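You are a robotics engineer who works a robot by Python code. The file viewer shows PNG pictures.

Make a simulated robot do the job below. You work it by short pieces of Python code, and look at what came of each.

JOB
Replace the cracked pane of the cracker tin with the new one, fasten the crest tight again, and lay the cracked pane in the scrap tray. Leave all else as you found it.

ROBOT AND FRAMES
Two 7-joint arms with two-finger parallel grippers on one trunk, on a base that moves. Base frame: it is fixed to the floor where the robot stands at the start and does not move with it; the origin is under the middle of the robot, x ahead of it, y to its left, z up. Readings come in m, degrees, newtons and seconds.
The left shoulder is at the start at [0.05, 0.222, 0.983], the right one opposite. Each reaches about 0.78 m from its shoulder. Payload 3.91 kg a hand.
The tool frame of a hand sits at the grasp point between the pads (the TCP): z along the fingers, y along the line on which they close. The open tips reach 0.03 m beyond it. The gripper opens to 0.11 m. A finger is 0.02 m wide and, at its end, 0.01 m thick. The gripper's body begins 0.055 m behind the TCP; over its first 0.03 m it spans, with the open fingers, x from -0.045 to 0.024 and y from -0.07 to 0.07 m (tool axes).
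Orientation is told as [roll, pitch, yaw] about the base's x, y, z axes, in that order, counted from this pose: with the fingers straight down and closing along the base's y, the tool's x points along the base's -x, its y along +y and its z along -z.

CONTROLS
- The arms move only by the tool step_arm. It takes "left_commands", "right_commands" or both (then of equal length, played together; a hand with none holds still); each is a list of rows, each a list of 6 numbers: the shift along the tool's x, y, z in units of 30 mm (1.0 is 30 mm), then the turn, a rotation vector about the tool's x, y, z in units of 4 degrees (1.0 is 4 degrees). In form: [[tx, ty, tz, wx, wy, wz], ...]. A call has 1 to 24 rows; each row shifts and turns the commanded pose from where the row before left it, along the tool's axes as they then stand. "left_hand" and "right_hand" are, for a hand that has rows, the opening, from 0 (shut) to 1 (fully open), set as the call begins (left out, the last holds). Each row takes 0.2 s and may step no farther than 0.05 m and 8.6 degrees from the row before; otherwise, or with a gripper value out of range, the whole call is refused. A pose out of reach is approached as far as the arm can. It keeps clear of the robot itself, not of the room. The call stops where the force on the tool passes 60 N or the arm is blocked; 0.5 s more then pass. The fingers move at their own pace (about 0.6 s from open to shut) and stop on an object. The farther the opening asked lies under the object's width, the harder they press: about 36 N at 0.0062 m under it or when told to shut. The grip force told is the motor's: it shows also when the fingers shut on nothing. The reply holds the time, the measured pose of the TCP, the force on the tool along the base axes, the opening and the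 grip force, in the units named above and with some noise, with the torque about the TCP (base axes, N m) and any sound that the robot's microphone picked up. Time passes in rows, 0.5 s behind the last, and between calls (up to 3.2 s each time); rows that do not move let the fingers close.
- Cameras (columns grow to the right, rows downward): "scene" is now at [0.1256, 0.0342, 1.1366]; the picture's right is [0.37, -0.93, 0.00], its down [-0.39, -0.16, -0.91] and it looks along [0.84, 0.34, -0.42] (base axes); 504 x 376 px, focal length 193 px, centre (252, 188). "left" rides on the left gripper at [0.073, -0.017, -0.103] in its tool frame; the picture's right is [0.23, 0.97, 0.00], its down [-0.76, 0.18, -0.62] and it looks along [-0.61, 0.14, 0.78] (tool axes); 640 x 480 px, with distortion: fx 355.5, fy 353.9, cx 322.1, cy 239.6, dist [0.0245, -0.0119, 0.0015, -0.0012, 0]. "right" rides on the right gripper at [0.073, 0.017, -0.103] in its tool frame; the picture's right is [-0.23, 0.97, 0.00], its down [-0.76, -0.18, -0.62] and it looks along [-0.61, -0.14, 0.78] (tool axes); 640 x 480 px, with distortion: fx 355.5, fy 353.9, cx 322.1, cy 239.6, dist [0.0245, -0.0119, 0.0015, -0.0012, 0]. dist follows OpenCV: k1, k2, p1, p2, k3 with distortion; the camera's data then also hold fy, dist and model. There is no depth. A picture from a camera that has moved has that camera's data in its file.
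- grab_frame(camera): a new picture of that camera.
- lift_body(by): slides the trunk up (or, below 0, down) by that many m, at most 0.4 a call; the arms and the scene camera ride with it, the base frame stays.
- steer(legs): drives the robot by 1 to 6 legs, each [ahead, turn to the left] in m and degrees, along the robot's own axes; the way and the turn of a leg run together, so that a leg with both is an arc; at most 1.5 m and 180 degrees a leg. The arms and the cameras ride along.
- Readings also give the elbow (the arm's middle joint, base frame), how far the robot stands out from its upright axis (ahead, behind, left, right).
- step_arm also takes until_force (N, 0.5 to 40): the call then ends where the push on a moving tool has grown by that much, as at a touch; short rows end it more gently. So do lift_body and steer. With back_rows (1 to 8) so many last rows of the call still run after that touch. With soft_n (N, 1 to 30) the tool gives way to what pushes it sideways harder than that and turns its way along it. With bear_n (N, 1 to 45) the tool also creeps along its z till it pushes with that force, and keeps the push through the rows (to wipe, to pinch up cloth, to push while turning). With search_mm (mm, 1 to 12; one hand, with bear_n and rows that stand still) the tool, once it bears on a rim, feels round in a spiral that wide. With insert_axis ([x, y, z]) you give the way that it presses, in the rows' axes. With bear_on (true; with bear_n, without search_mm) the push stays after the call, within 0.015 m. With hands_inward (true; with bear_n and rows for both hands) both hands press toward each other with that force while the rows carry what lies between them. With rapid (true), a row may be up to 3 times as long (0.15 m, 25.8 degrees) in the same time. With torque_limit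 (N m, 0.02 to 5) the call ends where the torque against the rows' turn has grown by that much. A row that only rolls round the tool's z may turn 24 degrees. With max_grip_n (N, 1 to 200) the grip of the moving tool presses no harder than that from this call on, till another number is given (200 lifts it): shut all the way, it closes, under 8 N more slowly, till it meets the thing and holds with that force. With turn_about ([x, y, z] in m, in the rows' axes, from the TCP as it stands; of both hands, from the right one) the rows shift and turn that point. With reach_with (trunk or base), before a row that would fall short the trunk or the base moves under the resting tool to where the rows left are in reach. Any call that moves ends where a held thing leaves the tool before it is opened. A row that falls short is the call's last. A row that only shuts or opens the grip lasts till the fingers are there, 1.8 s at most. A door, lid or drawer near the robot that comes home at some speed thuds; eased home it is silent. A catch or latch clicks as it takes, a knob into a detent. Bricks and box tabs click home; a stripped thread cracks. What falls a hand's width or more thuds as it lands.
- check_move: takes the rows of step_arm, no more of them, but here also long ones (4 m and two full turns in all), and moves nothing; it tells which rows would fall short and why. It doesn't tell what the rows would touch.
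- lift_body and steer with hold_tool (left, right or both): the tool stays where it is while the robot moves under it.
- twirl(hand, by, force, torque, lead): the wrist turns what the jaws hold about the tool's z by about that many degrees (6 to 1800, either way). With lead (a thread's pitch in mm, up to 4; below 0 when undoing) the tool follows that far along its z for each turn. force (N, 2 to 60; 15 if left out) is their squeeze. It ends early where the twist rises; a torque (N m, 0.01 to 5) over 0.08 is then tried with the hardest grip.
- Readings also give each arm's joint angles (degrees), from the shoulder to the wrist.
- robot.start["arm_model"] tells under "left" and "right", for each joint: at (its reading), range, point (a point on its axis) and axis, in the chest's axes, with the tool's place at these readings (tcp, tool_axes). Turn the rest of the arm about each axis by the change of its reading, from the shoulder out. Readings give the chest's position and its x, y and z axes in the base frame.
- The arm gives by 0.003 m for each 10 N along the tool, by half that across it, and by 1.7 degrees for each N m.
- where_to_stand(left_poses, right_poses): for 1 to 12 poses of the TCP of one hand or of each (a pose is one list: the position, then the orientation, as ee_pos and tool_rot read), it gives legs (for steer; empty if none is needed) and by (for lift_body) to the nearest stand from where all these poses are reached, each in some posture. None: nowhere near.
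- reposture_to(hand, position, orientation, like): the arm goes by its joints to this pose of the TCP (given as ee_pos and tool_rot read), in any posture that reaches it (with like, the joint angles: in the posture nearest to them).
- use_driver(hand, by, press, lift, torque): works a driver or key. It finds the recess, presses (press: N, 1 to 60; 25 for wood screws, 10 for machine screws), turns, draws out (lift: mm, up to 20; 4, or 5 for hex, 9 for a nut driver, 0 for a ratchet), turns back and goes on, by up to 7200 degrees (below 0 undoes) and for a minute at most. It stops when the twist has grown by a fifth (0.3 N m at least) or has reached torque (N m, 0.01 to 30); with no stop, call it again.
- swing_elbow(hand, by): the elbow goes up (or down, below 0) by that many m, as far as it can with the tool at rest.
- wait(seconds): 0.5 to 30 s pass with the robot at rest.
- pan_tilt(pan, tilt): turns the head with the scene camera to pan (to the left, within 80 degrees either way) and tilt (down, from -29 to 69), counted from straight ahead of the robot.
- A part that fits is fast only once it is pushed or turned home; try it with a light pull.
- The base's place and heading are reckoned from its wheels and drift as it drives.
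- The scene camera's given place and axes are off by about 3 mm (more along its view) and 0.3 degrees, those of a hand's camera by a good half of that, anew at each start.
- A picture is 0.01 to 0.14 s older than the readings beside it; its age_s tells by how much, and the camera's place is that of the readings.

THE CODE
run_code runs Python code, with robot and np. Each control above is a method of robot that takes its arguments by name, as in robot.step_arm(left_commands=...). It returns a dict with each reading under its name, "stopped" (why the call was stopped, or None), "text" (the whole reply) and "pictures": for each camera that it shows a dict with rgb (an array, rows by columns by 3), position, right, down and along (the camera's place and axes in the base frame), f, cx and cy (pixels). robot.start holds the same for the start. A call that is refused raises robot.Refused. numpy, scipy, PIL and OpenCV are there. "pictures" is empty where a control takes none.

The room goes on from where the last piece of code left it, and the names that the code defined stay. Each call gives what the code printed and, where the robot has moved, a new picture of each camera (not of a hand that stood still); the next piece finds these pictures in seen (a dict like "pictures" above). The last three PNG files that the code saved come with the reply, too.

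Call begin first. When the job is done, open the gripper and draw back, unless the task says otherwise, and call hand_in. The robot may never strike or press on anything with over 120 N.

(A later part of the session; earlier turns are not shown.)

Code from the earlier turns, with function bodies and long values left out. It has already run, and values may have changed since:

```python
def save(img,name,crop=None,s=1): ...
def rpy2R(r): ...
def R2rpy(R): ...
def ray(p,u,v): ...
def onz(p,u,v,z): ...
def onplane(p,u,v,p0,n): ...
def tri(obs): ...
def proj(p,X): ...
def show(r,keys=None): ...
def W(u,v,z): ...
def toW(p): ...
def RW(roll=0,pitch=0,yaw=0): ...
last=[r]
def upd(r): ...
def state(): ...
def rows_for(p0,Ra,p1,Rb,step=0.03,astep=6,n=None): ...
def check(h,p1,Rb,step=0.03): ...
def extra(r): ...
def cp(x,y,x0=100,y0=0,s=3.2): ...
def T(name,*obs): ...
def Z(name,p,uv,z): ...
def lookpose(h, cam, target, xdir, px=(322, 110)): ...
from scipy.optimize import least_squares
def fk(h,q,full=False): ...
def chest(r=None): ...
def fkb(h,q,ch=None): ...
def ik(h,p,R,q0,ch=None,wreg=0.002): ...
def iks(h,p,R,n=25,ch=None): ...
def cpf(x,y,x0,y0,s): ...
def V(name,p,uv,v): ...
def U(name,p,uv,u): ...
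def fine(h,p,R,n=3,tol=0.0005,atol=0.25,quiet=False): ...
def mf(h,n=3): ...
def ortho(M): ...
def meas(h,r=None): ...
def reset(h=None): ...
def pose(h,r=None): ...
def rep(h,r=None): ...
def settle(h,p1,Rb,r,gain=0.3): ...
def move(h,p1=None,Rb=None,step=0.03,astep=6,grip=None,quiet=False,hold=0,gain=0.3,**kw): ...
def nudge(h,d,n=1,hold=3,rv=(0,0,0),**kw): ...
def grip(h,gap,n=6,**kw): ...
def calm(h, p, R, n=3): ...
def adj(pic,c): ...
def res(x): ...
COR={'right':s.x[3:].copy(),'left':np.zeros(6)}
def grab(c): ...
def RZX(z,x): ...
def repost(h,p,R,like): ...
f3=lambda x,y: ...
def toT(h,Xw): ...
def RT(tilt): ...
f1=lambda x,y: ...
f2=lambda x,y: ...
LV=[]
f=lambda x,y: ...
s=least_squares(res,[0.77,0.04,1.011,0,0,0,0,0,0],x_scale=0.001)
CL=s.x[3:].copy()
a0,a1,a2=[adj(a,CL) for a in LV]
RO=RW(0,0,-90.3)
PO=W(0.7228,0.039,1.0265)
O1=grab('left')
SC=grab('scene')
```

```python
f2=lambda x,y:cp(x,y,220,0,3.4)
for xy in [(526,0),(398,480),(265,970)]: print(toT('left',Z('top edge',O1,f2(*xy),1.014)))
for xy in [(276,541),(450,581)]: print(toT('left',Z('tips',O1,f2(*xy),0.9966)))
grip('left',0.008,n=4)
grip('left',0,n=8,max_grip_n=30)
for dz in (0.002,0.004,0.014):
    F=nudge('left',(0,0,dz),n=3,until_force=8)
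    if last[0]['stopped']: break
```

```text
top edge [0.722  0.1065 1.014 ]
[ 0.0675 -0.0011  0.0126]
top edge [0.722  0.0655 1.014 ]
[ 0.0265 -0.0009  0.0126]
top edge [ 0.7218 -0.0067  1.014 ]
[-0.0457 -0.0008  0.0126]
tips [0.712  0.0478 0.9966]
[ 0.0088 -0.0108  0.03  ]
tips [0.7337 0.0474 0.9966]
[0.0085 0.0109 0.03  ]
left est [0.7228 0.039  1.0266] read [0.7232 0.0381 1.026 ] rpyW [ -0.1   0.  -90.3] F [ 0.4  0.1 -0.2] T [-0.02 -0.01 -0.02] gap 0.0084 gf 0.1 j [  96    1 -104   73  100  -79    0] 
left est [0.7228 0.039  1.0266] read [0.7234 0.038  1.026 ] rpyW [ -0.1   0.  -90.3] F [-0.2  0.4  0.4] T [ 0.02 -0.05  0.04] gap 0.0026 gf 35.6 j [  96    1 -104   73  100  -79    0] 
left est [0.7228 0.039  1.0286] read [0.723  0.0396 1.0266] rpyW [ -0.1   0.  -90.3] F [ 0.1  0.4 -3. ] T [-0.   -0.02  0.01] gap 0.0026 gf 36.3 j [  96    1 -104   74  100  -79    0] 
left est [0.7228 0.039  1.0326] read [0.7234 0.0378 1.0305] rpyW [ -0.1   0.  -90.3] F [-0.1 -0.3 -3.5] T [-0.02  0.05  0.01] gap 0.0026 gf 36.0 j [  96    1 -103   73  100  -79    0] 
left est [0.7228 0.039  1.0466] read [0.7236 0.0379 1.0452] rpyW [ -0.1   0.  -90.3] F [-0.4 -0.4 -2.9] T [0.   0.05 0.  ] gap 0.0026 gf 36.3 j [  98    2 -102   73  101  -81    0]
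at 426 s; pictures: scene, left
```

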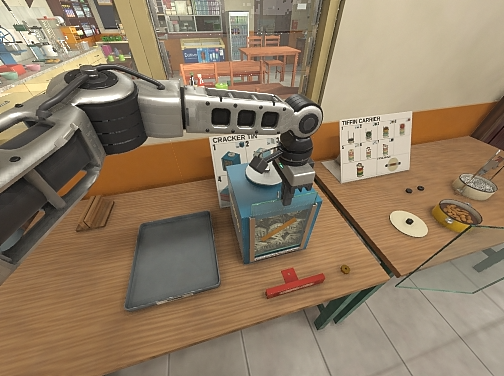

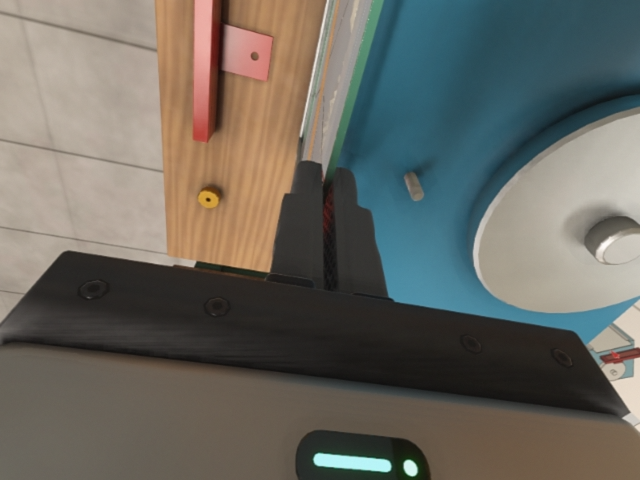

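```python
for dz in (0.04,0.04,0.04,0.04,0.03,0.02,0.015):
    F=nudge('left',(0,0,dz),n=8,until_force=4)
    if last[0]['stopped'] or abs(F[0])>2.5 or abs(F[1])>2.5: break
SC=grab('scene'); save(SC,'b.png',(220,60,360,270),5)
O2=grab('left'); save(O2,'a.png',(220,0,460,300),3.4)
```

```text
left est [0.7228 0.039  1.0866] read [0.7214 0.0381 1.0863] rpyW [ -0.1   0.  -90.3] F [ 0.2 -0.1 -3.1] T [-0.02 -0.04 -0.01] gap 0.0026 gf 36.6 j [ 102    2 -100   73  104  -85    0] 
left est [0.7228 0.039  1.1266] read [0.7229 0.038  1.1252] rpyW [ -0.1   0.  -90.3] F [ 0.1 -0.1 -2.9] T [ 0.03 -0.02  0.02] gap 0.0026 gf 36.2 j [106   2 -98  71 107 -88  -1] 
left est [0.7228 0.039  1.1666] read [0.7223 0.0397 1.1659] rpyW [ -0.1   0.  -90.3] F [-0.1  0.1 -3. ] T [ 0.03 -0.03  0.02] gap 0.0026 gf 35.8 j [109   1 -95  69 109 -93  -2] 
left est [0.7228 0.039  1.2066] read [0.7237 0.0389 1.2052] rpyW [ -0.1   0.  -90.3] F [ 0.   0.2 -3.1] T [ 0.02 -0.   -0.01] gap 0.0026 gf 36.1 j [112   0 -93  64 112 -97  -4] 
left est [0.7228 0.039  1.2366] read [0.723  0.0383 1.2353] rpyW [ -0.1   0.  -90.3] F [ 0.1  0.5 -3.1] T [-0.03 -0.    0.01] gap 0.0026 gf 35.9 j [ 115   -2  -91   60  112 -101   -6] 
left est [0.7228 0.039  1.2566] read [0.7228 0.0389 1.2552] rpyW [ -0.1   0.  -90.3] F [-0.2 -0.1 -3. ] T [-0.01 -0.03  0.01] gap 0.0026 gf 35.8 j [ 117   -3  -91   57  114 -103   -8] 
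left est [0.7228 0.039  1.2716] read [0.7214 0.0373 1.271 ] rpyW [ -0.1   0.  -90.3] F [-0.1  0.1 -3.3] T [ 0.04 -0.01 -0.02] gap 0.0026 gf 36.2 j [ 118   -4  -90   54  114 -105   -9]
at 443 s; pictures: scene, left, b.png, a.png
```

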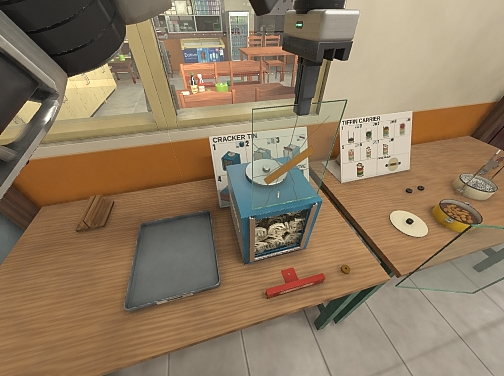

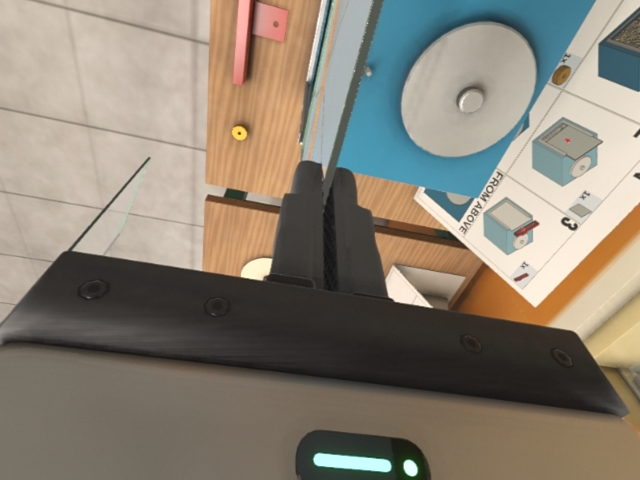

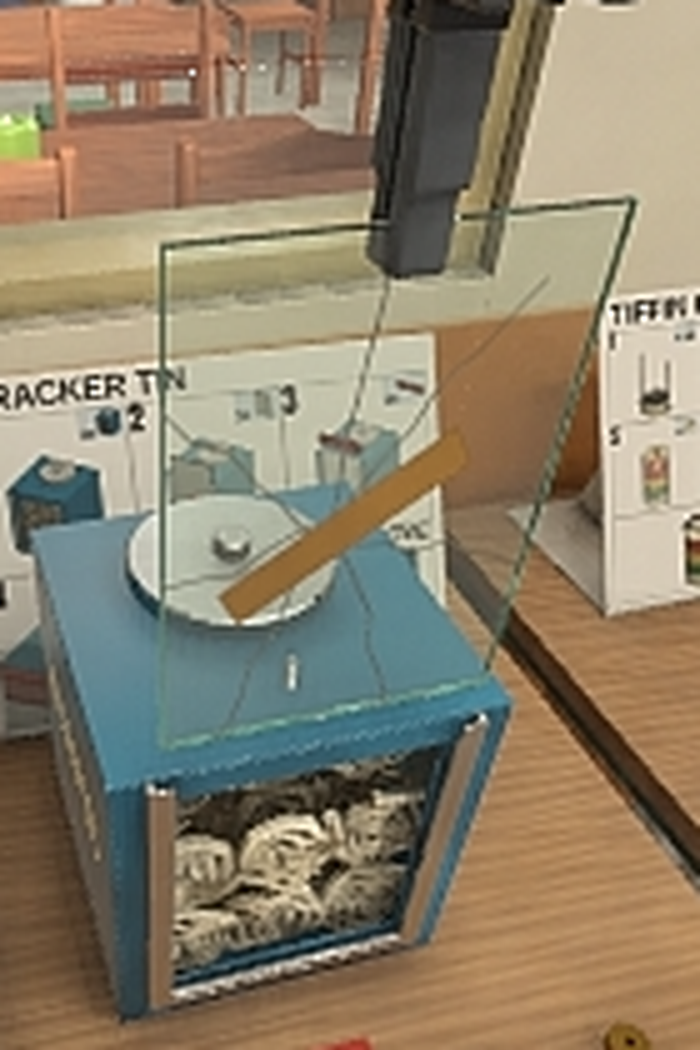

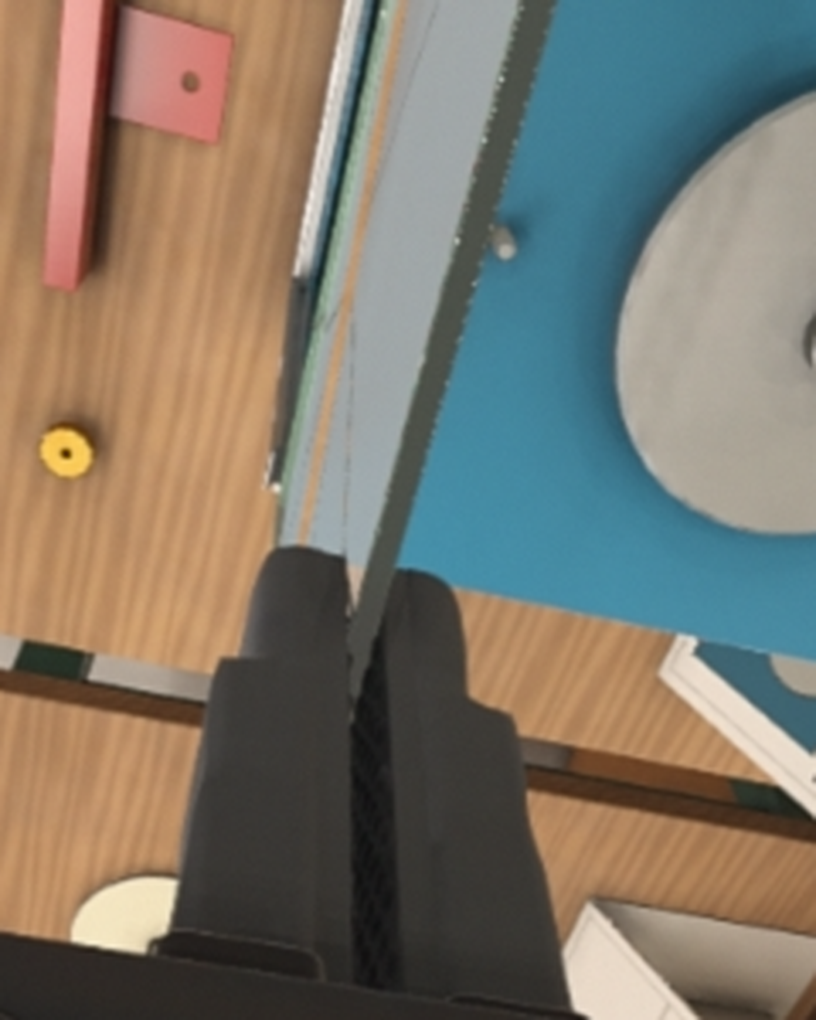

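```python
move('left',W(0.74,0.28,1.275),RW(0,0,-90),step=0.012)
move('left',W(0.757,0.28,1.19),RW(0,0,-75),step=0.012,astep=3)
calm('left',W(0.757,0.28,1.19),RW(0,0,-75),2)
O3=grab('left'); save(O3,'a.png',(180,120,340,290),6)
print(proj(O3,[W(0.7225,0.13,0.9905),W(0.7215,-0.052,0.9905)]))
c=check('right',W(0.63,-0.10,1.27),RW(0,0,-90.3))
```

```text
left est [0.74   0.2803 1.275 ] read [0.7394 0.2811 1.2745] rpyW [ -0.    0.  -90.1] F [-0.2 -0.4 -3.1] T [ 0.03 -0.03  0.  ] gap 0.0026 gf 35.3 j [ 125   43  -92   99  120 -107  -10] 
left est [0.7572 0.28   1.19  ] read [0.7576 0.28   1.1896] rpyW [  0.   -0.  -75.1] F [ 0.5 -0.1 -2.8] T [0.   0.01 0.01] gap 0.0026 gf 35.8 j [118  46 -98 106 112 -96   4] 
left est [0.7567 0.28   1.1901] read [0.7562 0.2788 1.19  ] rpyW [  0.    0.  -75.1] F [ 0.8  0.4 -3.3] T [-0.01  0.02 -0.01] gap 0.0026 gf 36.7 j [118  46 -98 106 112 -97   4] 
[[221.1384 201.3115]
 [175.6707 307.7559]]
every row is in reach
at 452 s; pictures: scene, left, a.png
```

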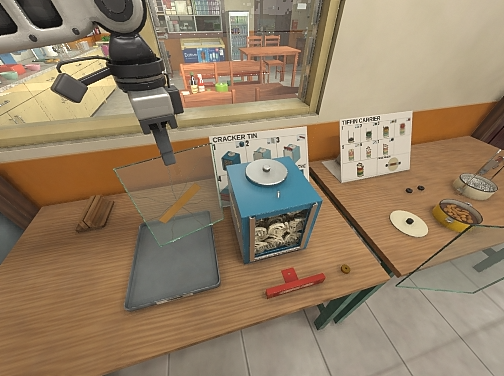

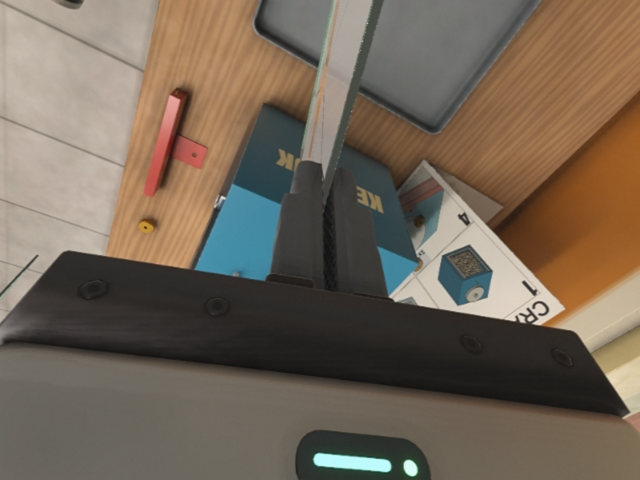

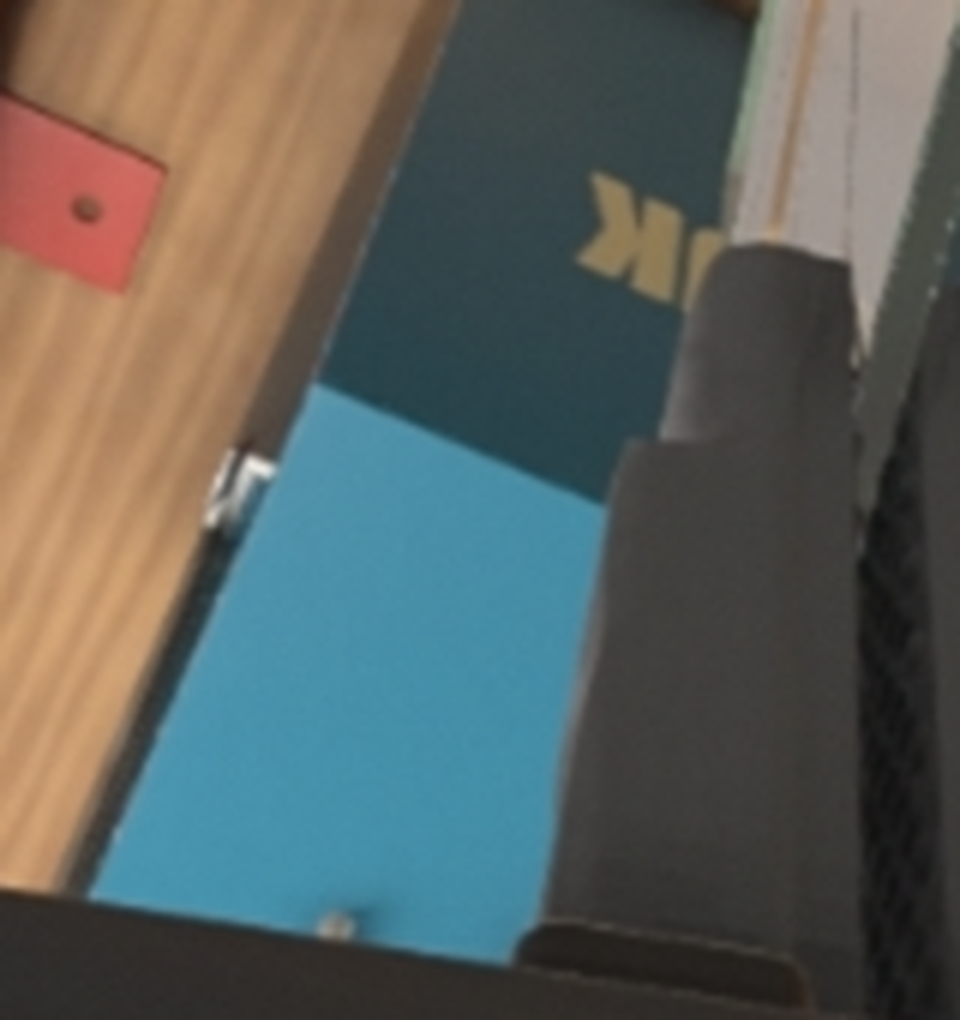

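```python
RI=RW(0,0,-90.3)
move('right',W(0.60,-0.14,1.19),RI,step=0.012,astep=3)
c=check('right',W(0.68,0.0,1.262),RI)
move('right',W(0.68,0.0,1.262),RI,step=0.012)
c=check('right',W(0.7222,0.039,1.262),RI)
move('right',W(0.7222,0.039,1.262),RI,step=0.008)
calm('right',W(0.7222,0.039,1.262),RI,3)
c=check('right',W(0.7222,0.039,1.025),RI,step=0.012)
I1=grab('left'); save(I1,'a.png',(180,160,280,280),9)
J1=grab('right'); save(J1,'b.png',(280,0,420,200),5)
SC=grab('scene'); save(SC,'c.png',(230,170,340,240),10)
```

```text
right est [ 0.5997 -0.1403  1.1901] read [ 0.5996 -0.1411  1.1909] rpyW [ -0.    0.1 -90.4] F [ 0.4 -0.9 -2.4] T [-0.02 -0.02 -0.01] gap 0.0025 gf 36.3 j [114  58 -93 106 -73 103 -60] 
every row is in reach
right est [0.68   0.0001 1.2619] read [ 0.6795 -0.0003  1.2616] rpyW [ -0.    0.1 -90.3] F [-0.   0.4 -3.3] T [ 0.02  0.03 -0.02] gap 0.0025 gf 36.0 j [118  27 -89  86 -65 105 -47] 
every row is in reach
right est [0.7222 0.0395 1.2619] read [0.7216 0.0413 1.2605] rpyW [ -0.   -0.1 -90.3] F [-0.2  0.6 -2.9] T [ 0.05 -0.    0.01] gap 0.0025 gf 35.6 j [117  16 -89  74 -67 104 -48] 
right est [0.7221 0.0392 1.2619] read [0.7212 0.0394 1.262 ] rpyW [  0.    0.1 -90.3] F [-0.1  0.5 -3.2] T [0.   0.02 0.02] gap 0.0025 gf 35.8 j [117  16 -89  74 -67 104 -49] 
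every row is in reach
at 465 s; pictures: scene, right, a.png, b.png, c.png
```

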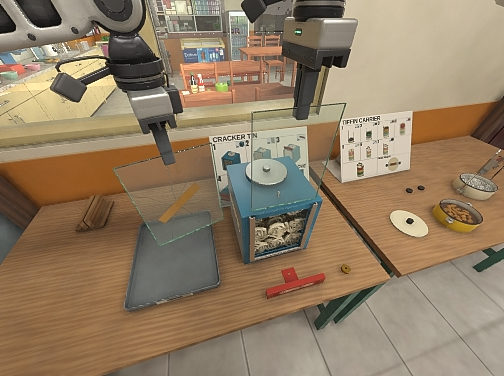

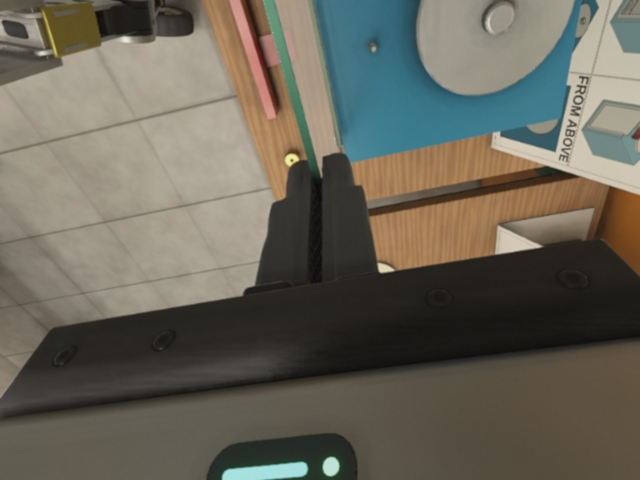

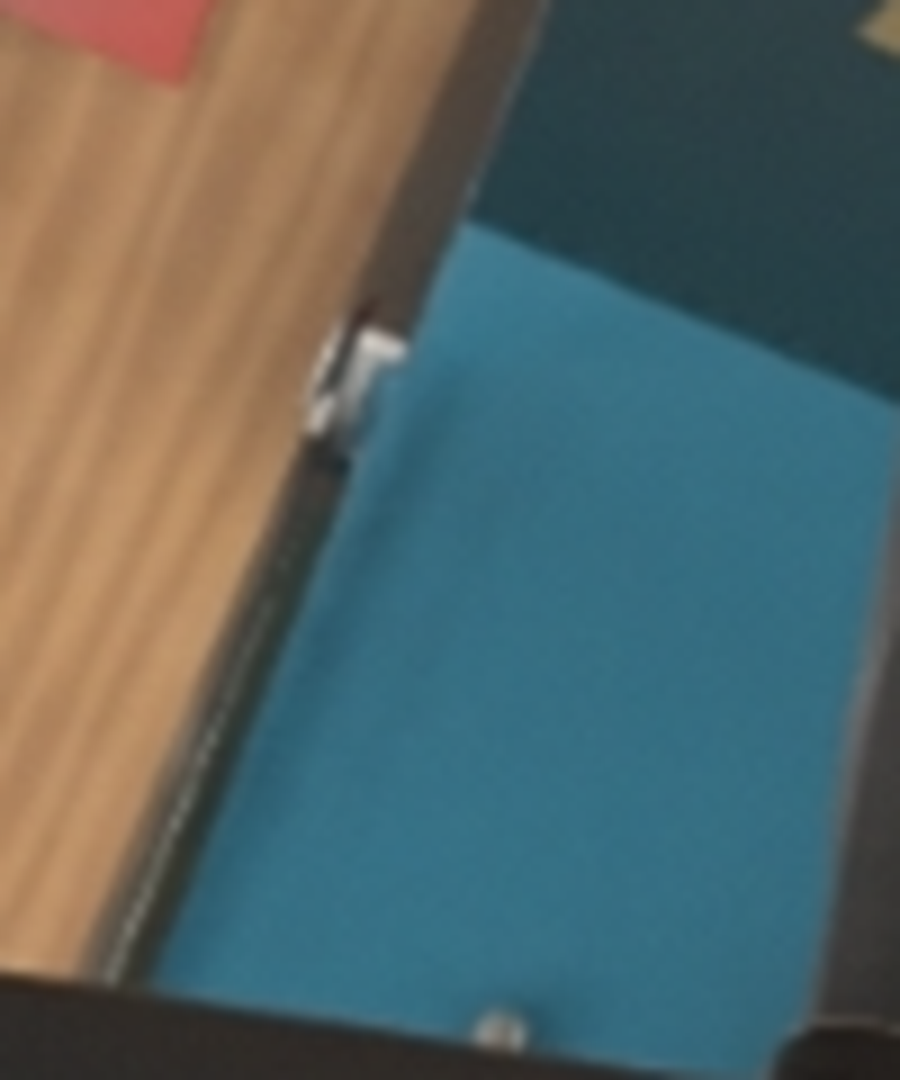

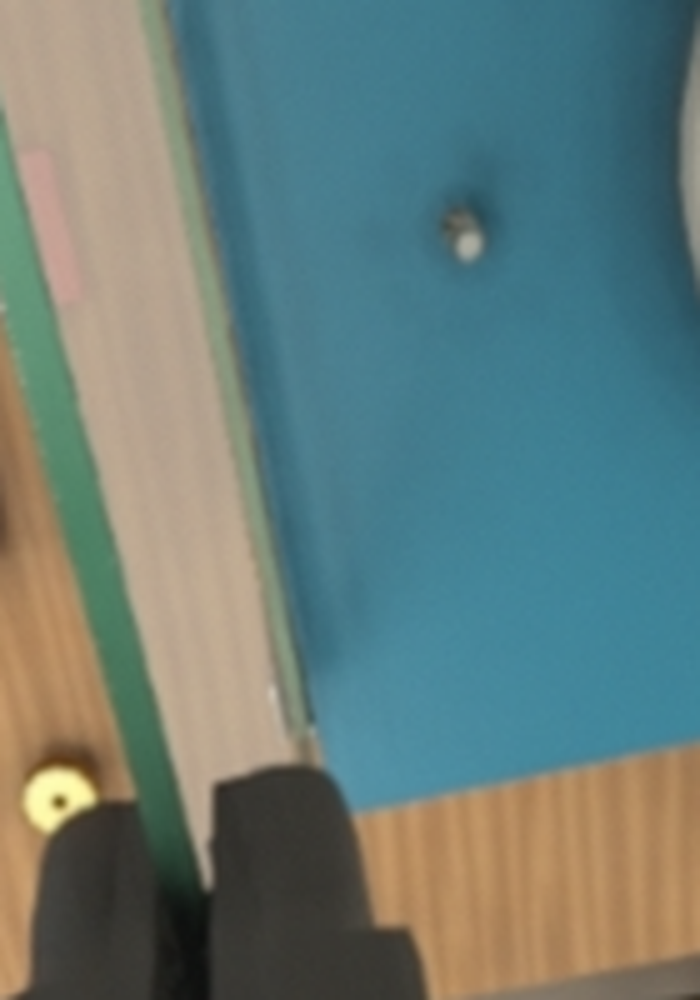

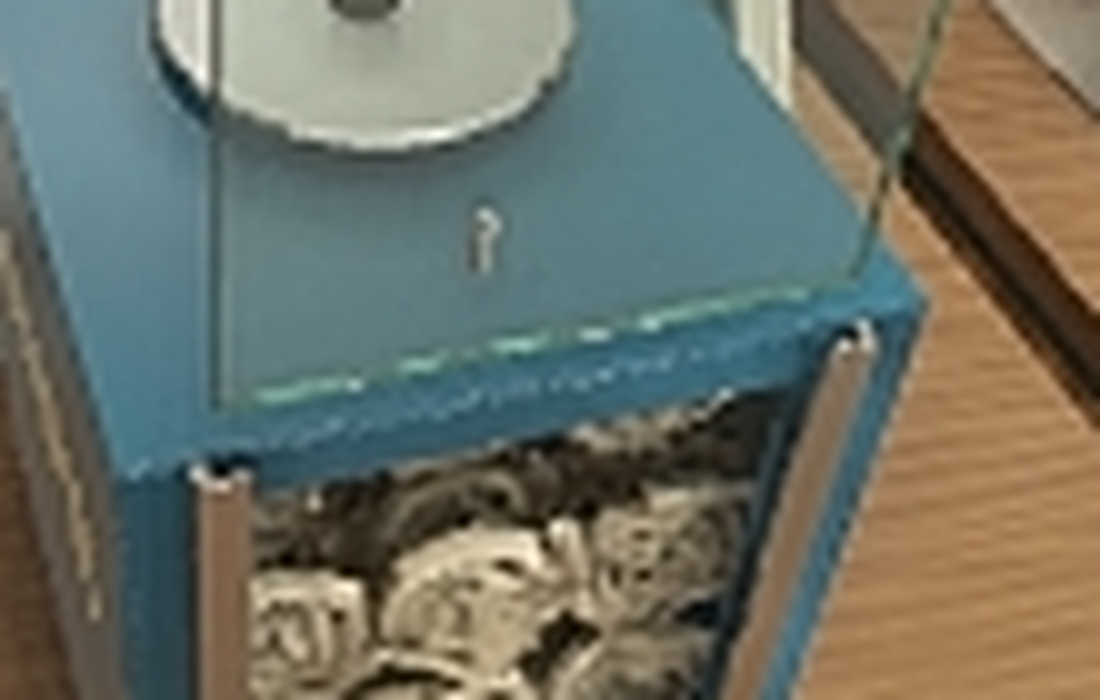

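```python
f=lambda x,y:cp(x,y,280,0,5)
for xy in [(153,0),(225,360),(296,715)]: Z('pane bottom',J1,f(*xy),1.011)
for xy in [(169,0),(240,360),(322,765)]: Z('tin edge',J1,f(*xy),0.9925)
Z('stud',J1,f(468,245),1.0105); Z('lip',J1,f(272,693),0.9905); Z('side',J1,f(312,730),0.9905)
f=lambda x,y:cp(x,y,230,170,10)
U('pane BL',SC,f(217,408),0.7222);U('pane BR',SC,f(855,278),0.7222);U('lip L',SC,f(195,482),0.7185);U('lip R',SC,f(876,345),0.7175)
f=lambda x,y:cp(x,y,180,160,9)
for xy in [(333,480),(238,720),(131,985)]: V('pane left edge',I1,f(*xy),0.1265)
Z('tin corner',I1,f(465,220),0.9925);Z('lip',I1,f(312,430),0.9905);Z('lip',I1,f(338,328),0.9905)
```

```text
pane bottom [0.7234 0.0862 1.011 ]
pane bottom [0.7224 0.0297 1.011 ]
pane bottom [ 0.7212 -0.0411  1.011 ]
tin edge [0.7253 0.0843 0.9925]
tin edge [0.7244 0.0248 0.9925]
tin edge [ 0.7235 -0.0619  0.9925]
stud [0.769  0.0381 1.0105]
lip [ 0.716  -0.0436  0.9905]
side [ 0.7229 -0.0541  0.9905]
pane BL [0.7222 0.1302 1.0188]
pane BR [ 0.7222 -0.0388  1.018 ]
lip L [0.7185 0.1368 0.9978]
lip R [ 0.7175 -0.0478  0.9953]
pane left edge [0.7228 0.1265 1.0077]
pane left edge [0.7232 0.1265 1.049 ]
pane left edge [0.7234 0.1265 1.0866]
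tin corner [0.7251 0.1541 0.9925]
lip [0.7187 0.1188 0.9905]
lip [0.7172 0.1333 0.9905]
at 465 s; pictures: none, as the robot has not moved
```

```python
F0=nudge('right',(-0.001,-0.001,0),rv=(0,0,0.25))
F=nudge('right',(0,0,-0.014),n=5,until_force=2.5)
I2=grab('left'); J2=grab('right'); save(J2,'b.png',(280,0,420,200),4)
if not last[0]['stopped']:
    for dz in (0.006,0.006,0.008):
        F=nudge('right',(0,0,-dz),n=6,until_force=2.5)
        if last[0]['stopped']: break
I3=grab('left'); save(np.hstack([I2['rgb'][160:280,180:280],I3['rgb'][160:280,180:280]]),'a.png',None,7)
SC=grab('scene'); save(SC,'c.png',(230,170,340,240),10)
```

```text
right est [0.7211 0.0382 1.2619] read [0.7207 0.037  1.2615] rpyW [  0.    0.1 -90. ] F [-0.1  0.1 -2.8] T [0.01 0.02 0.  ] gap 0.0025 gf 35.7 j [117  16 -89  74 -67 104 -49] 
right est [0.7211 0.0382 1.2479] read [0.7208 0.038  1.2478] rpyW [  0.    0.1 -90. ] F [ 0.1 -0.2 -2.9] T [0.01 0.03 0.01] gap 0.0025 gf 35.4 j [117  17 -91  76 -66 102 -48] 
right est [0.7211 0.0382 1.2419] read [0.7198 0.0379 1.2424] rpyW [  0.    0.1 -90. ] F [-0.2 -0.2 -3. ] T [0.02 0.03 0.02] gap 0.0025 gf 36.1 j [116  17 -91  77 -67 102 -48] 
right est [0.7211 0.0382 1.2359] read [0.7199 0.038  1.2361] rpyW [  0.    0.1 -90. ] F [-0.3 -0.  -3.2] T [0.02 0.03 0.02] gap 0.0025 gf 35.9 j [116  18 -91  78 -67 101 -48] 
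right est [0.7211 0.0382 1.2279] read [0.7209 0.0371 1.2263] rpyW [  0.    0.1 -90. ] F [ 0.3 -0.1 -3.4] T [-0.02  0.01  0.01] gap 0.0025 gf 36.0 j [115  18 -91  79 -68 100 -47]
at 473 s; pictures: scene, right, b.png, a.png, c.png
```

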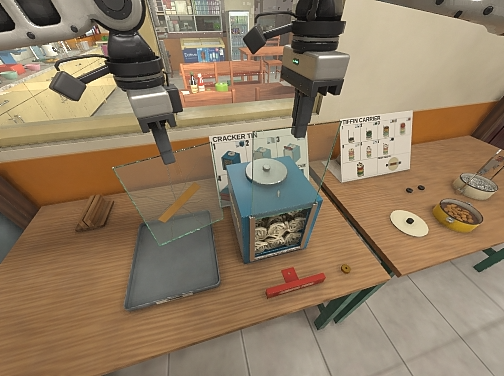

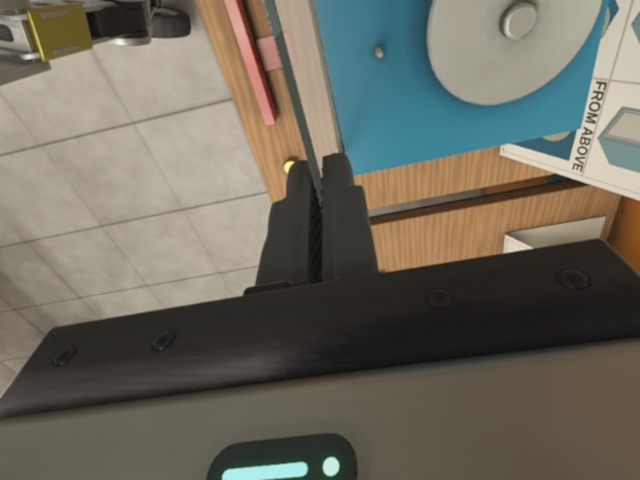

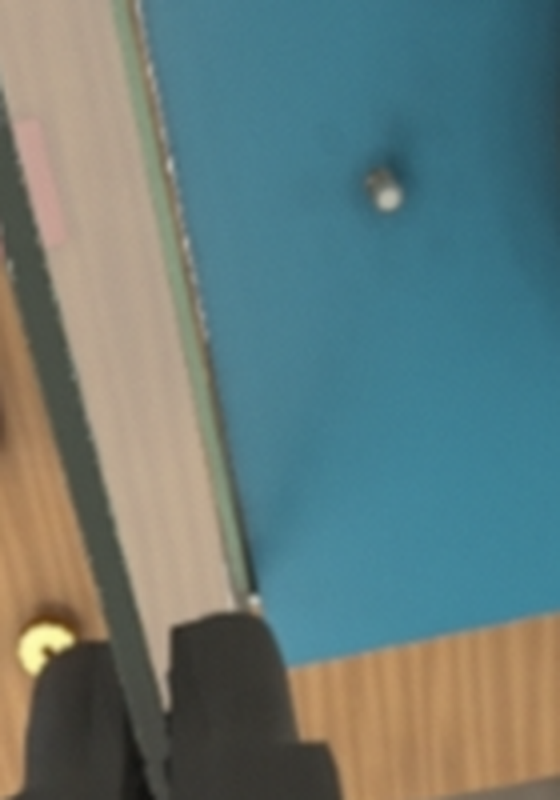

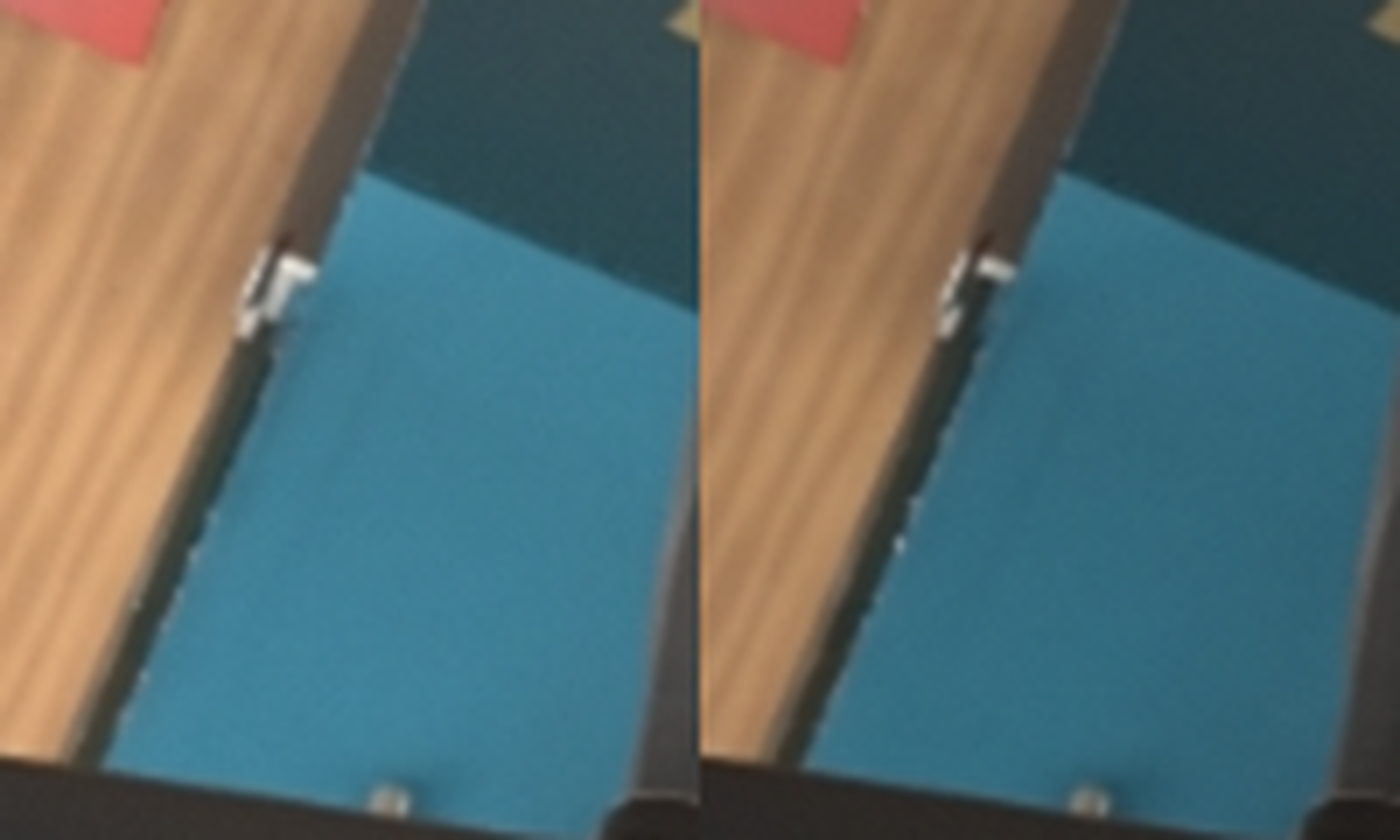

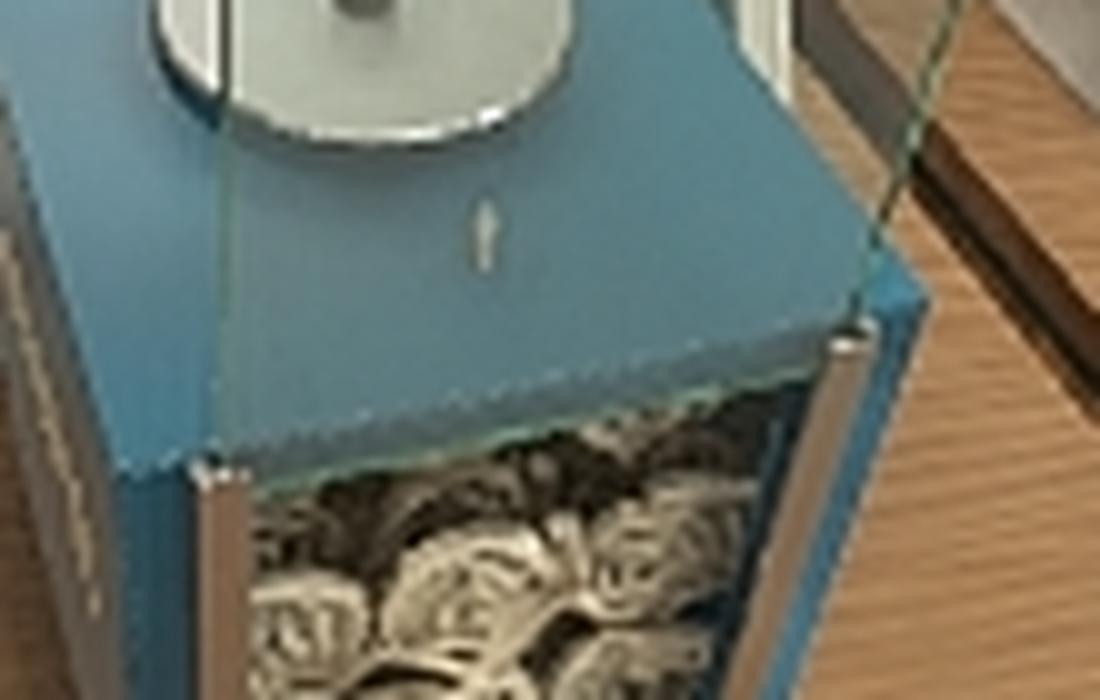

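```python
corr=np.array([0.0004,0,0])
for dz in (0.015,0.025,0.04,0.04,0.04,0.03):
    F=nudge('right',corr+[0,0,-dz],n=8,until_force=3)
    if last[0]['stopped'] or abs(F[0])>3 or abs(F[1])>3: break
    corr=np.array([F[0],F[1],0])*0.0002*(np.abs(F)>0.8)
SC=grab('scene'); save(SC,'c.png',(230,170,340,280),8)
J3=grab('right'); save(J3,'b.png',(240,0,480,260),3.5)
```

```text
right est [0.7215 0.0382 1.2129] read [0.7212 0.0385 1.213 ] rpyW [  0.    0.1 -90. ] F [-0.1 -0.2 -3.2] T [0.   0.01 0.  ] gap 0.0025 gf 36.2 j [113  19 -92  81 -69  98 -47] 
right est [0.7215 0.0382 1.1879] read [0.7204 0.0373 1.186 ] rpyW [  0.    0.1 -90. ] F [ 0.4 -0.1 -3. ] T [-0.03 -0.03 -0.02] gap 0.0025 gf 36.2 j [111  20 -93  84 -71  96 -46] 
right est [0.7215 0.0382 1.1479] read [0.7214 0.038  1.1482] rpyW [  0.    0.1 -90. ] F [ 0.3 -0.  -3.3] T [ 0.01 -0.02  0.  ] gap 0.0025 gf 36.0 j [107  20 -95  87 -74  92 -44] 
right est [0.7215 0.0382 1.1079] read [0.7208 0.0378 1.1064] rpyW [  0.    0.1 -90. ] F [ 0.7 -0.1 -3.4] T [-0.02 -0.07  0.06] gap 0.0025 gf 36.5 j [105  21 -98  89 -76  87 -43] 
right est [0.7215 0.0382 1.0679] read [0.7221 0.0382 1.0667] rpyW [  0.    0.1 -90. ] F [ 1.6 -0.  -3.1] T [ 0.   -0.14  0.01] gap 0.0025 gf 35.6 j [ 101   21 -100   90  -80   84  -42] 
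right est [0.7218 0.0382 1.0379] read [0.7212 0.0381 1.0379] rpyW [  0.    0.1 -90. ] F [ 1.9 -0.3 -2.9] T [ 0.02 -0.14  0.03] gap 0.0025 gf 36.1 j [  98   20 -102   90  -82   81  -42]
at 488 s; pictures: scene, right, c.png, b.png
```

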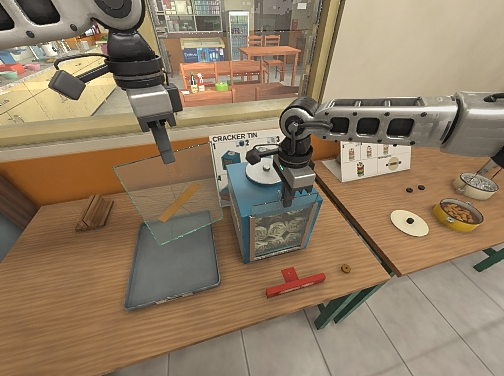

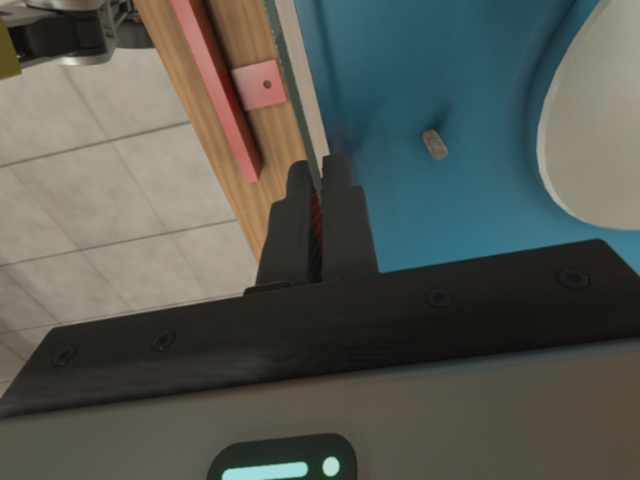

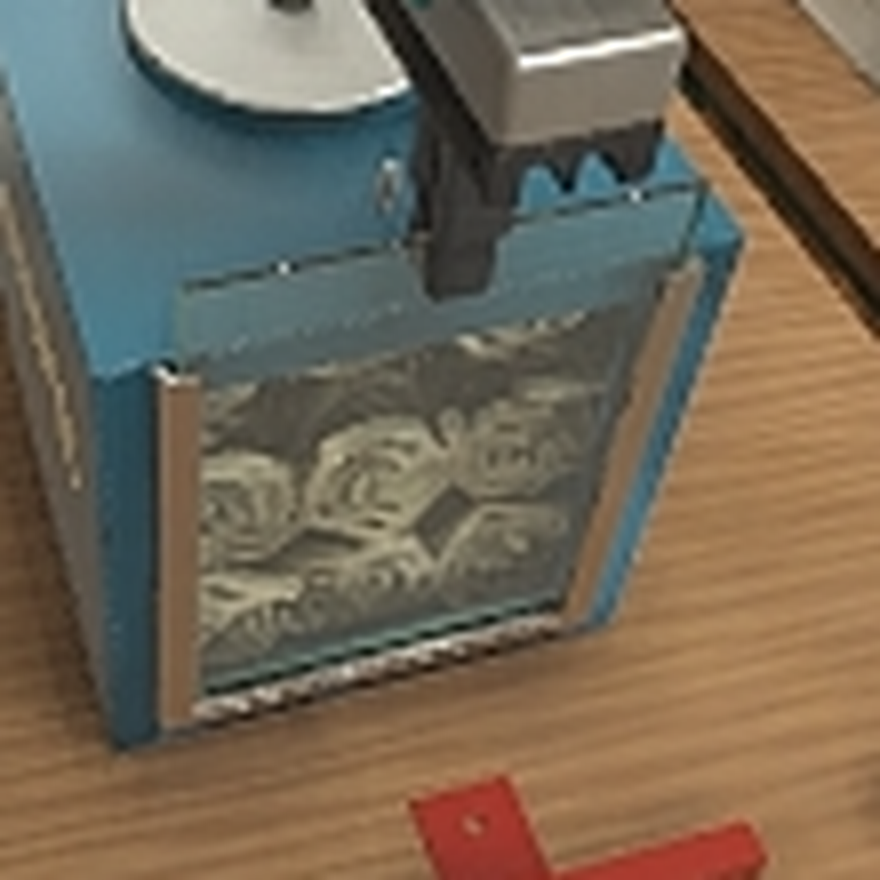

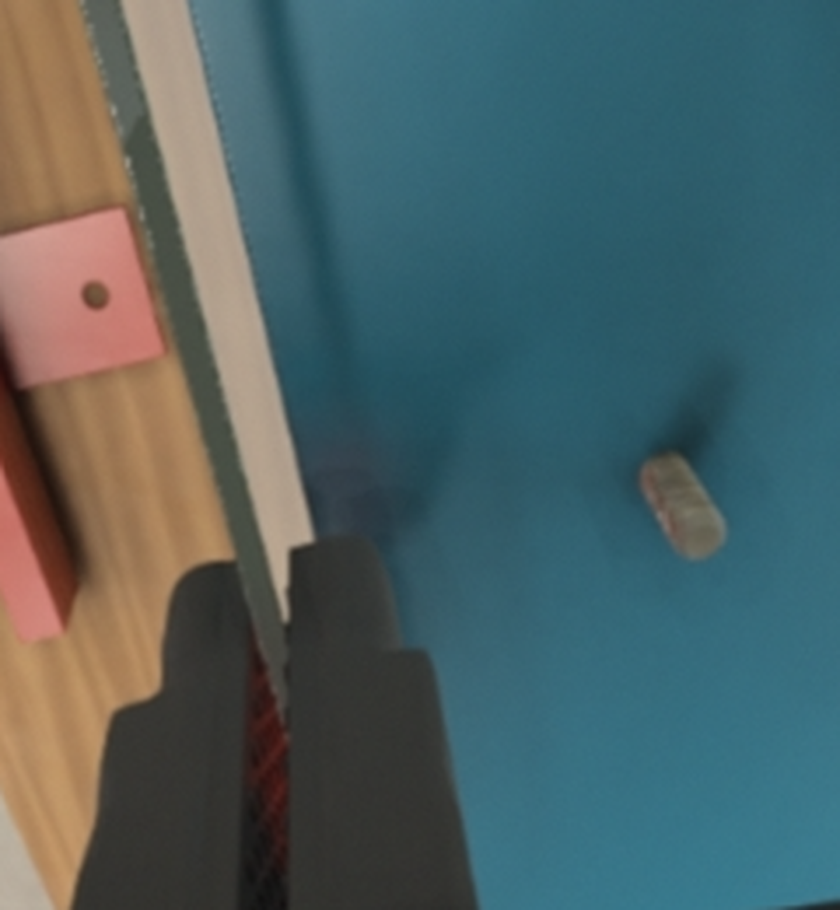

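```python
F=nudge('right',(0.0006,0,0))
for i in range(18):
    F=nudge('right',(0,0,-0.002 if i<4 else -0.001),n=2)
    if F[2]>1.5: break
SC=grab('scene'); save(SC,'c.png',(230,170,340,280),8)
```

```text
right est [0.7224 0.0382 1.0379] read [0.7216 0.038  1.0376] rpyW [  0.    0.1 -90. ] F [ 0.4  0.  -3.2] T [-0.03 -0.1  -0.03] gap 0.0025 gf 36.3 j [  98   20 -102   90  -82   81  -42] 
right est [0.7224 0.0382 1.0359] read [0.7218 0.0388 1.036 ] rpyW [  0.    0.1 -90. ] F [ 0.  -0.1 -3.2] T [ 0.02 -0.02  0.02] gap 0.0025 gf 35.8 j [  98   20 -102   90  -83   81  -42] 
right est [0.7224 0.0382 1.0339] read [0.7212 0.039  1.0334] rpyW [  0.    0.1 -90. ] F [-0.  -0.  -2.8] T [-0.02 -0.12  0.01] gap 0.0025 gf 35.8 j [  97   20 -102   90  -83   80  -42] 
right est [0.7224 0.0382 1.0319] read [0.7217 0.0392 1.0315] rpyW [  0.    0.1 -90. ] F [ 0.4 -0.1 -3.3] T [ 0.   -0.08 -0.03] gap 0.0025 gf 35.6 j [  97   20 -102   90  -83   80  -42] 
right est [0.7224 0.0382 1.0299] read [0.7222 0.0388 1.0284] rpyW [  0.    0.1 -90. ] F [ 0.4 -0.1 -2.8] T [-0.01 -0.09  0.01] gap 0.0025 gf 36.1 j [  97   20 -102   90  -83   80  -42] 
right est [0.7224 0.0382 1.0289] read [0.7222 0.0386 1.0281] rpyW [  0.    0.1 -90. ] F [ 0.3  0.1 -3.2] T [ 0.03 -0.07  0.03] gap 0.0025 gf 35.7 j [  97   20 -103   89  -83   80  -42] 
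right est [0.7224 0.0382 1.0279] read [0.7214 0.0387 1.0271] rpyW [  0.    0.1 -90. ] F [ 0.3 -0.2 -3.4] T [-0.03 -0.11  0.02] gap 0.0025 gf 35.6 j [  97   20 -103   90  -83   80  -42] 
right est [0.7224 0.0382 1.0269] read [0.7222 0.0374 1.0267] rpyW [  0.    0.1 -90. ] F [ 0.3  0.2 -2.8] T [ 0.04 -0.08  0.01] gap 0.0025 gf 35.9 j [  97   20 -103   90  -83   80  -42] 
right est [0.7224 0.0382 1.0259] read [0.7228 0.0381 1.025 ] rpyW [  0.    0.1 -90. ] F [ 0.3  0.1 -3.1] T [ 0.05 -0.06  0.03] gap 0.0025 gf 36.0 j [  97   20 -103   89  -84   80  -42] 
right est [0.7224 0.0382 1.0249] read [0.721  0.0376 1.024 ] rpyW [  0.    0.1 -90. ] F [ 0.6 -0.2 -3.1] T [-0.   -0.11  0.02] gap 0.0025 gf 36.3 j [  96   20 -103   90  -84   80  -42] 
right est [0.7224 0.0382 1.0239] read [0.7214 0.0375 1.0238] rpyW [  0.    0.1 -90. ] F [ 0.1  0.5 -3.4] T [ 0.03 -0.08  0.  ] gap 0.0025 gf 35.9 j [  96   20 -103   89  -84   80  -42] 
right est [0.7224 0.0382 1.0229] read [0.7214 0.0376 1.0244] rpyW [  0.    0.1 -90. ] F [ 0.5 -0.7 -0.5] T [ 0.03 -0.05  0.01] gap 0.0025 gf 35.6 j [  96   20 -103   89  -84   80  -42] 
right est [0.7224 0.0382 1.0219] read [0.7217 0.0377 1.0244] rpyW [  0.    0.1 -90. ] F [ 0.2 -0.3  2.7] T [ 0.05 -0.02  0.04] gap 0.0025 gf 36.2 j [  96   20 -103   89  -84   80  -42]
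at 502 s; pictures: scene, right, c.png
```

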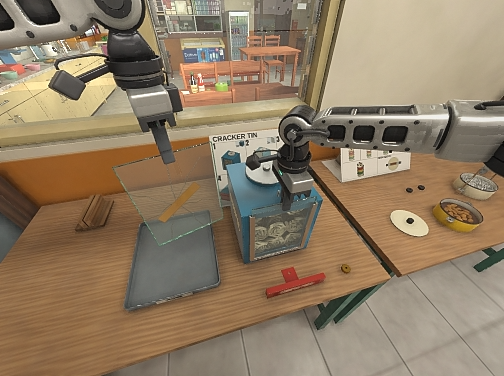

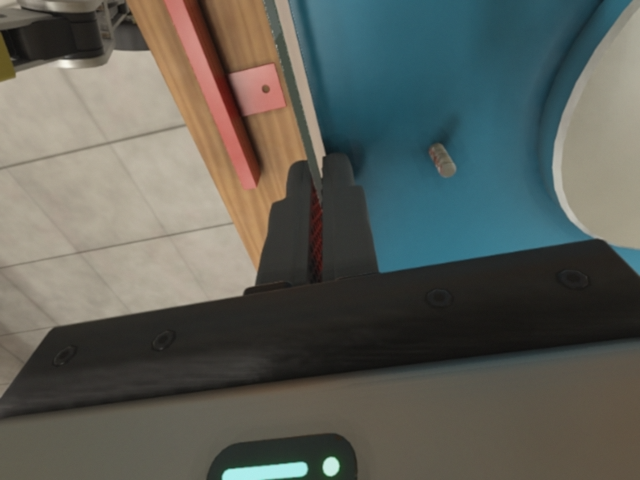

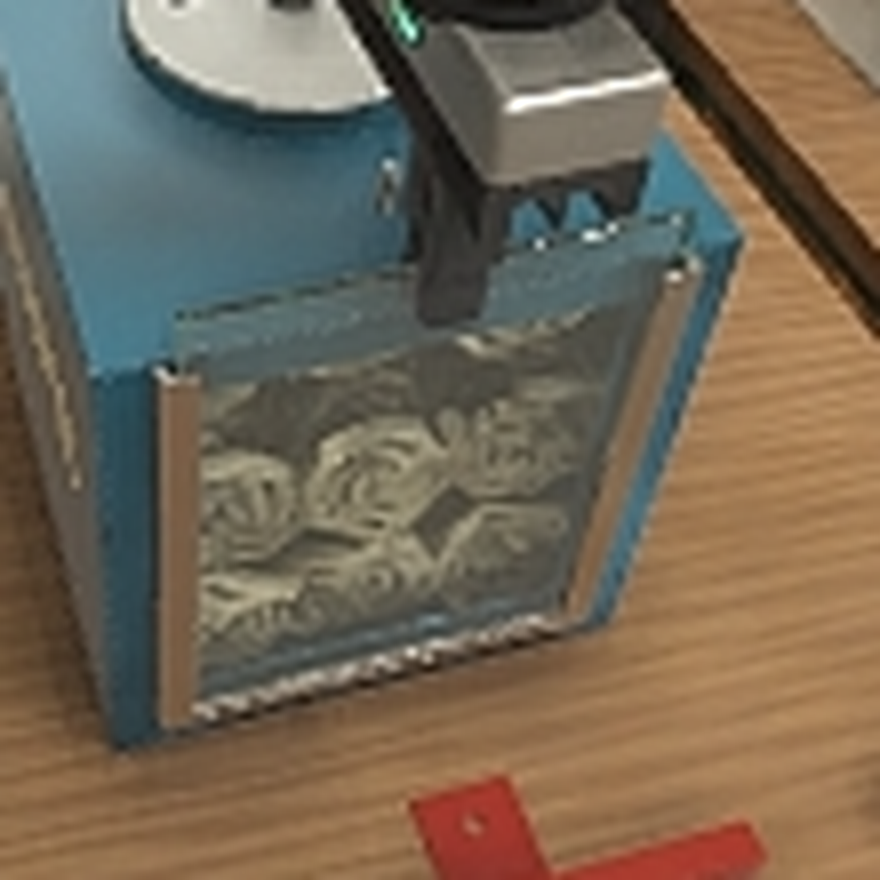

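```python
F=nudge('right',(0,0,0.001))
grip('right',0.008,n=4); grip('right',0.025,n=3)
K0=grab('right')
move('right',W(0.7224,0.039,1.10),RI,step=0.01)
K1=grab('right'); save(K1,'a.png',(200,0,480,300),3.4)
pf,Rf=lookpose('right',(0.56,0.02,1.15),(0.722,0.04,0.95),(-1,0,-1),px=(322,120))
c=check('right',pf,Rf)
move('right',pf,Rf,grip=1)
K2=grab('right'); save(K2['rgb'][::-1,::-1],'b.png',(120,230,520,480),3.6)
```

```text
right est [0.7224 0.0382 1.0229] read [0.7212 0.0376 1.0244] rpyW [  0.    0.1 -90. ] F [ 0.4 -0.1  0.3] T [ 0.01 -0.14  0.02] gap 0.0025 gf 36.0 j [  96   20 -103   90  -84   80  -42] 
right est [0.7224 0.0382 1.0229] read [0.7215 0.0377 1.0217] rpyW [  0.    0.1 -90. ] F [-0.   0.2  0.1] T [0. 0. 0.] gap 0.0073 gf 0.0 j [  96   20 -103   89  -84   79  -42] 
right est [0.7224 0.0382 1.0229] read [0.7217 0.0378 1.0216] rpyW [  0.    0.1 -90. ] F [-0.4 -0.1  0.3] T [ 0.03 -0.01 -0.02] gap 0.025 gf 0.1 j [  96   20 -103   89  -84   80  -42] 
right est [0.7222 0.0391 1.0995] read [0.7214 0.038  1.0986] rpyW [ -0.    0.  -90.3] F [-0.3 -0.3  0.2] T [-0.02  0.01  0.02] gap 0.025 gf 0.1 j [104  20 -99  89 -77  86 -43] 
every row is in reach
right est [0.6639 0.0213 1.0761] read [0.664  0.0221 1.0752] rpyW [  8.  -19.8   2. ] F [ 0.1  0.2 -1. ] T [ 0.03 -0.03  0.  ] gap 0.1102 gf 0.1 j [ 100   43  -98  121  -97   67 -123]
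at 510 s; pictures: scene, right, a.png, b.png
```

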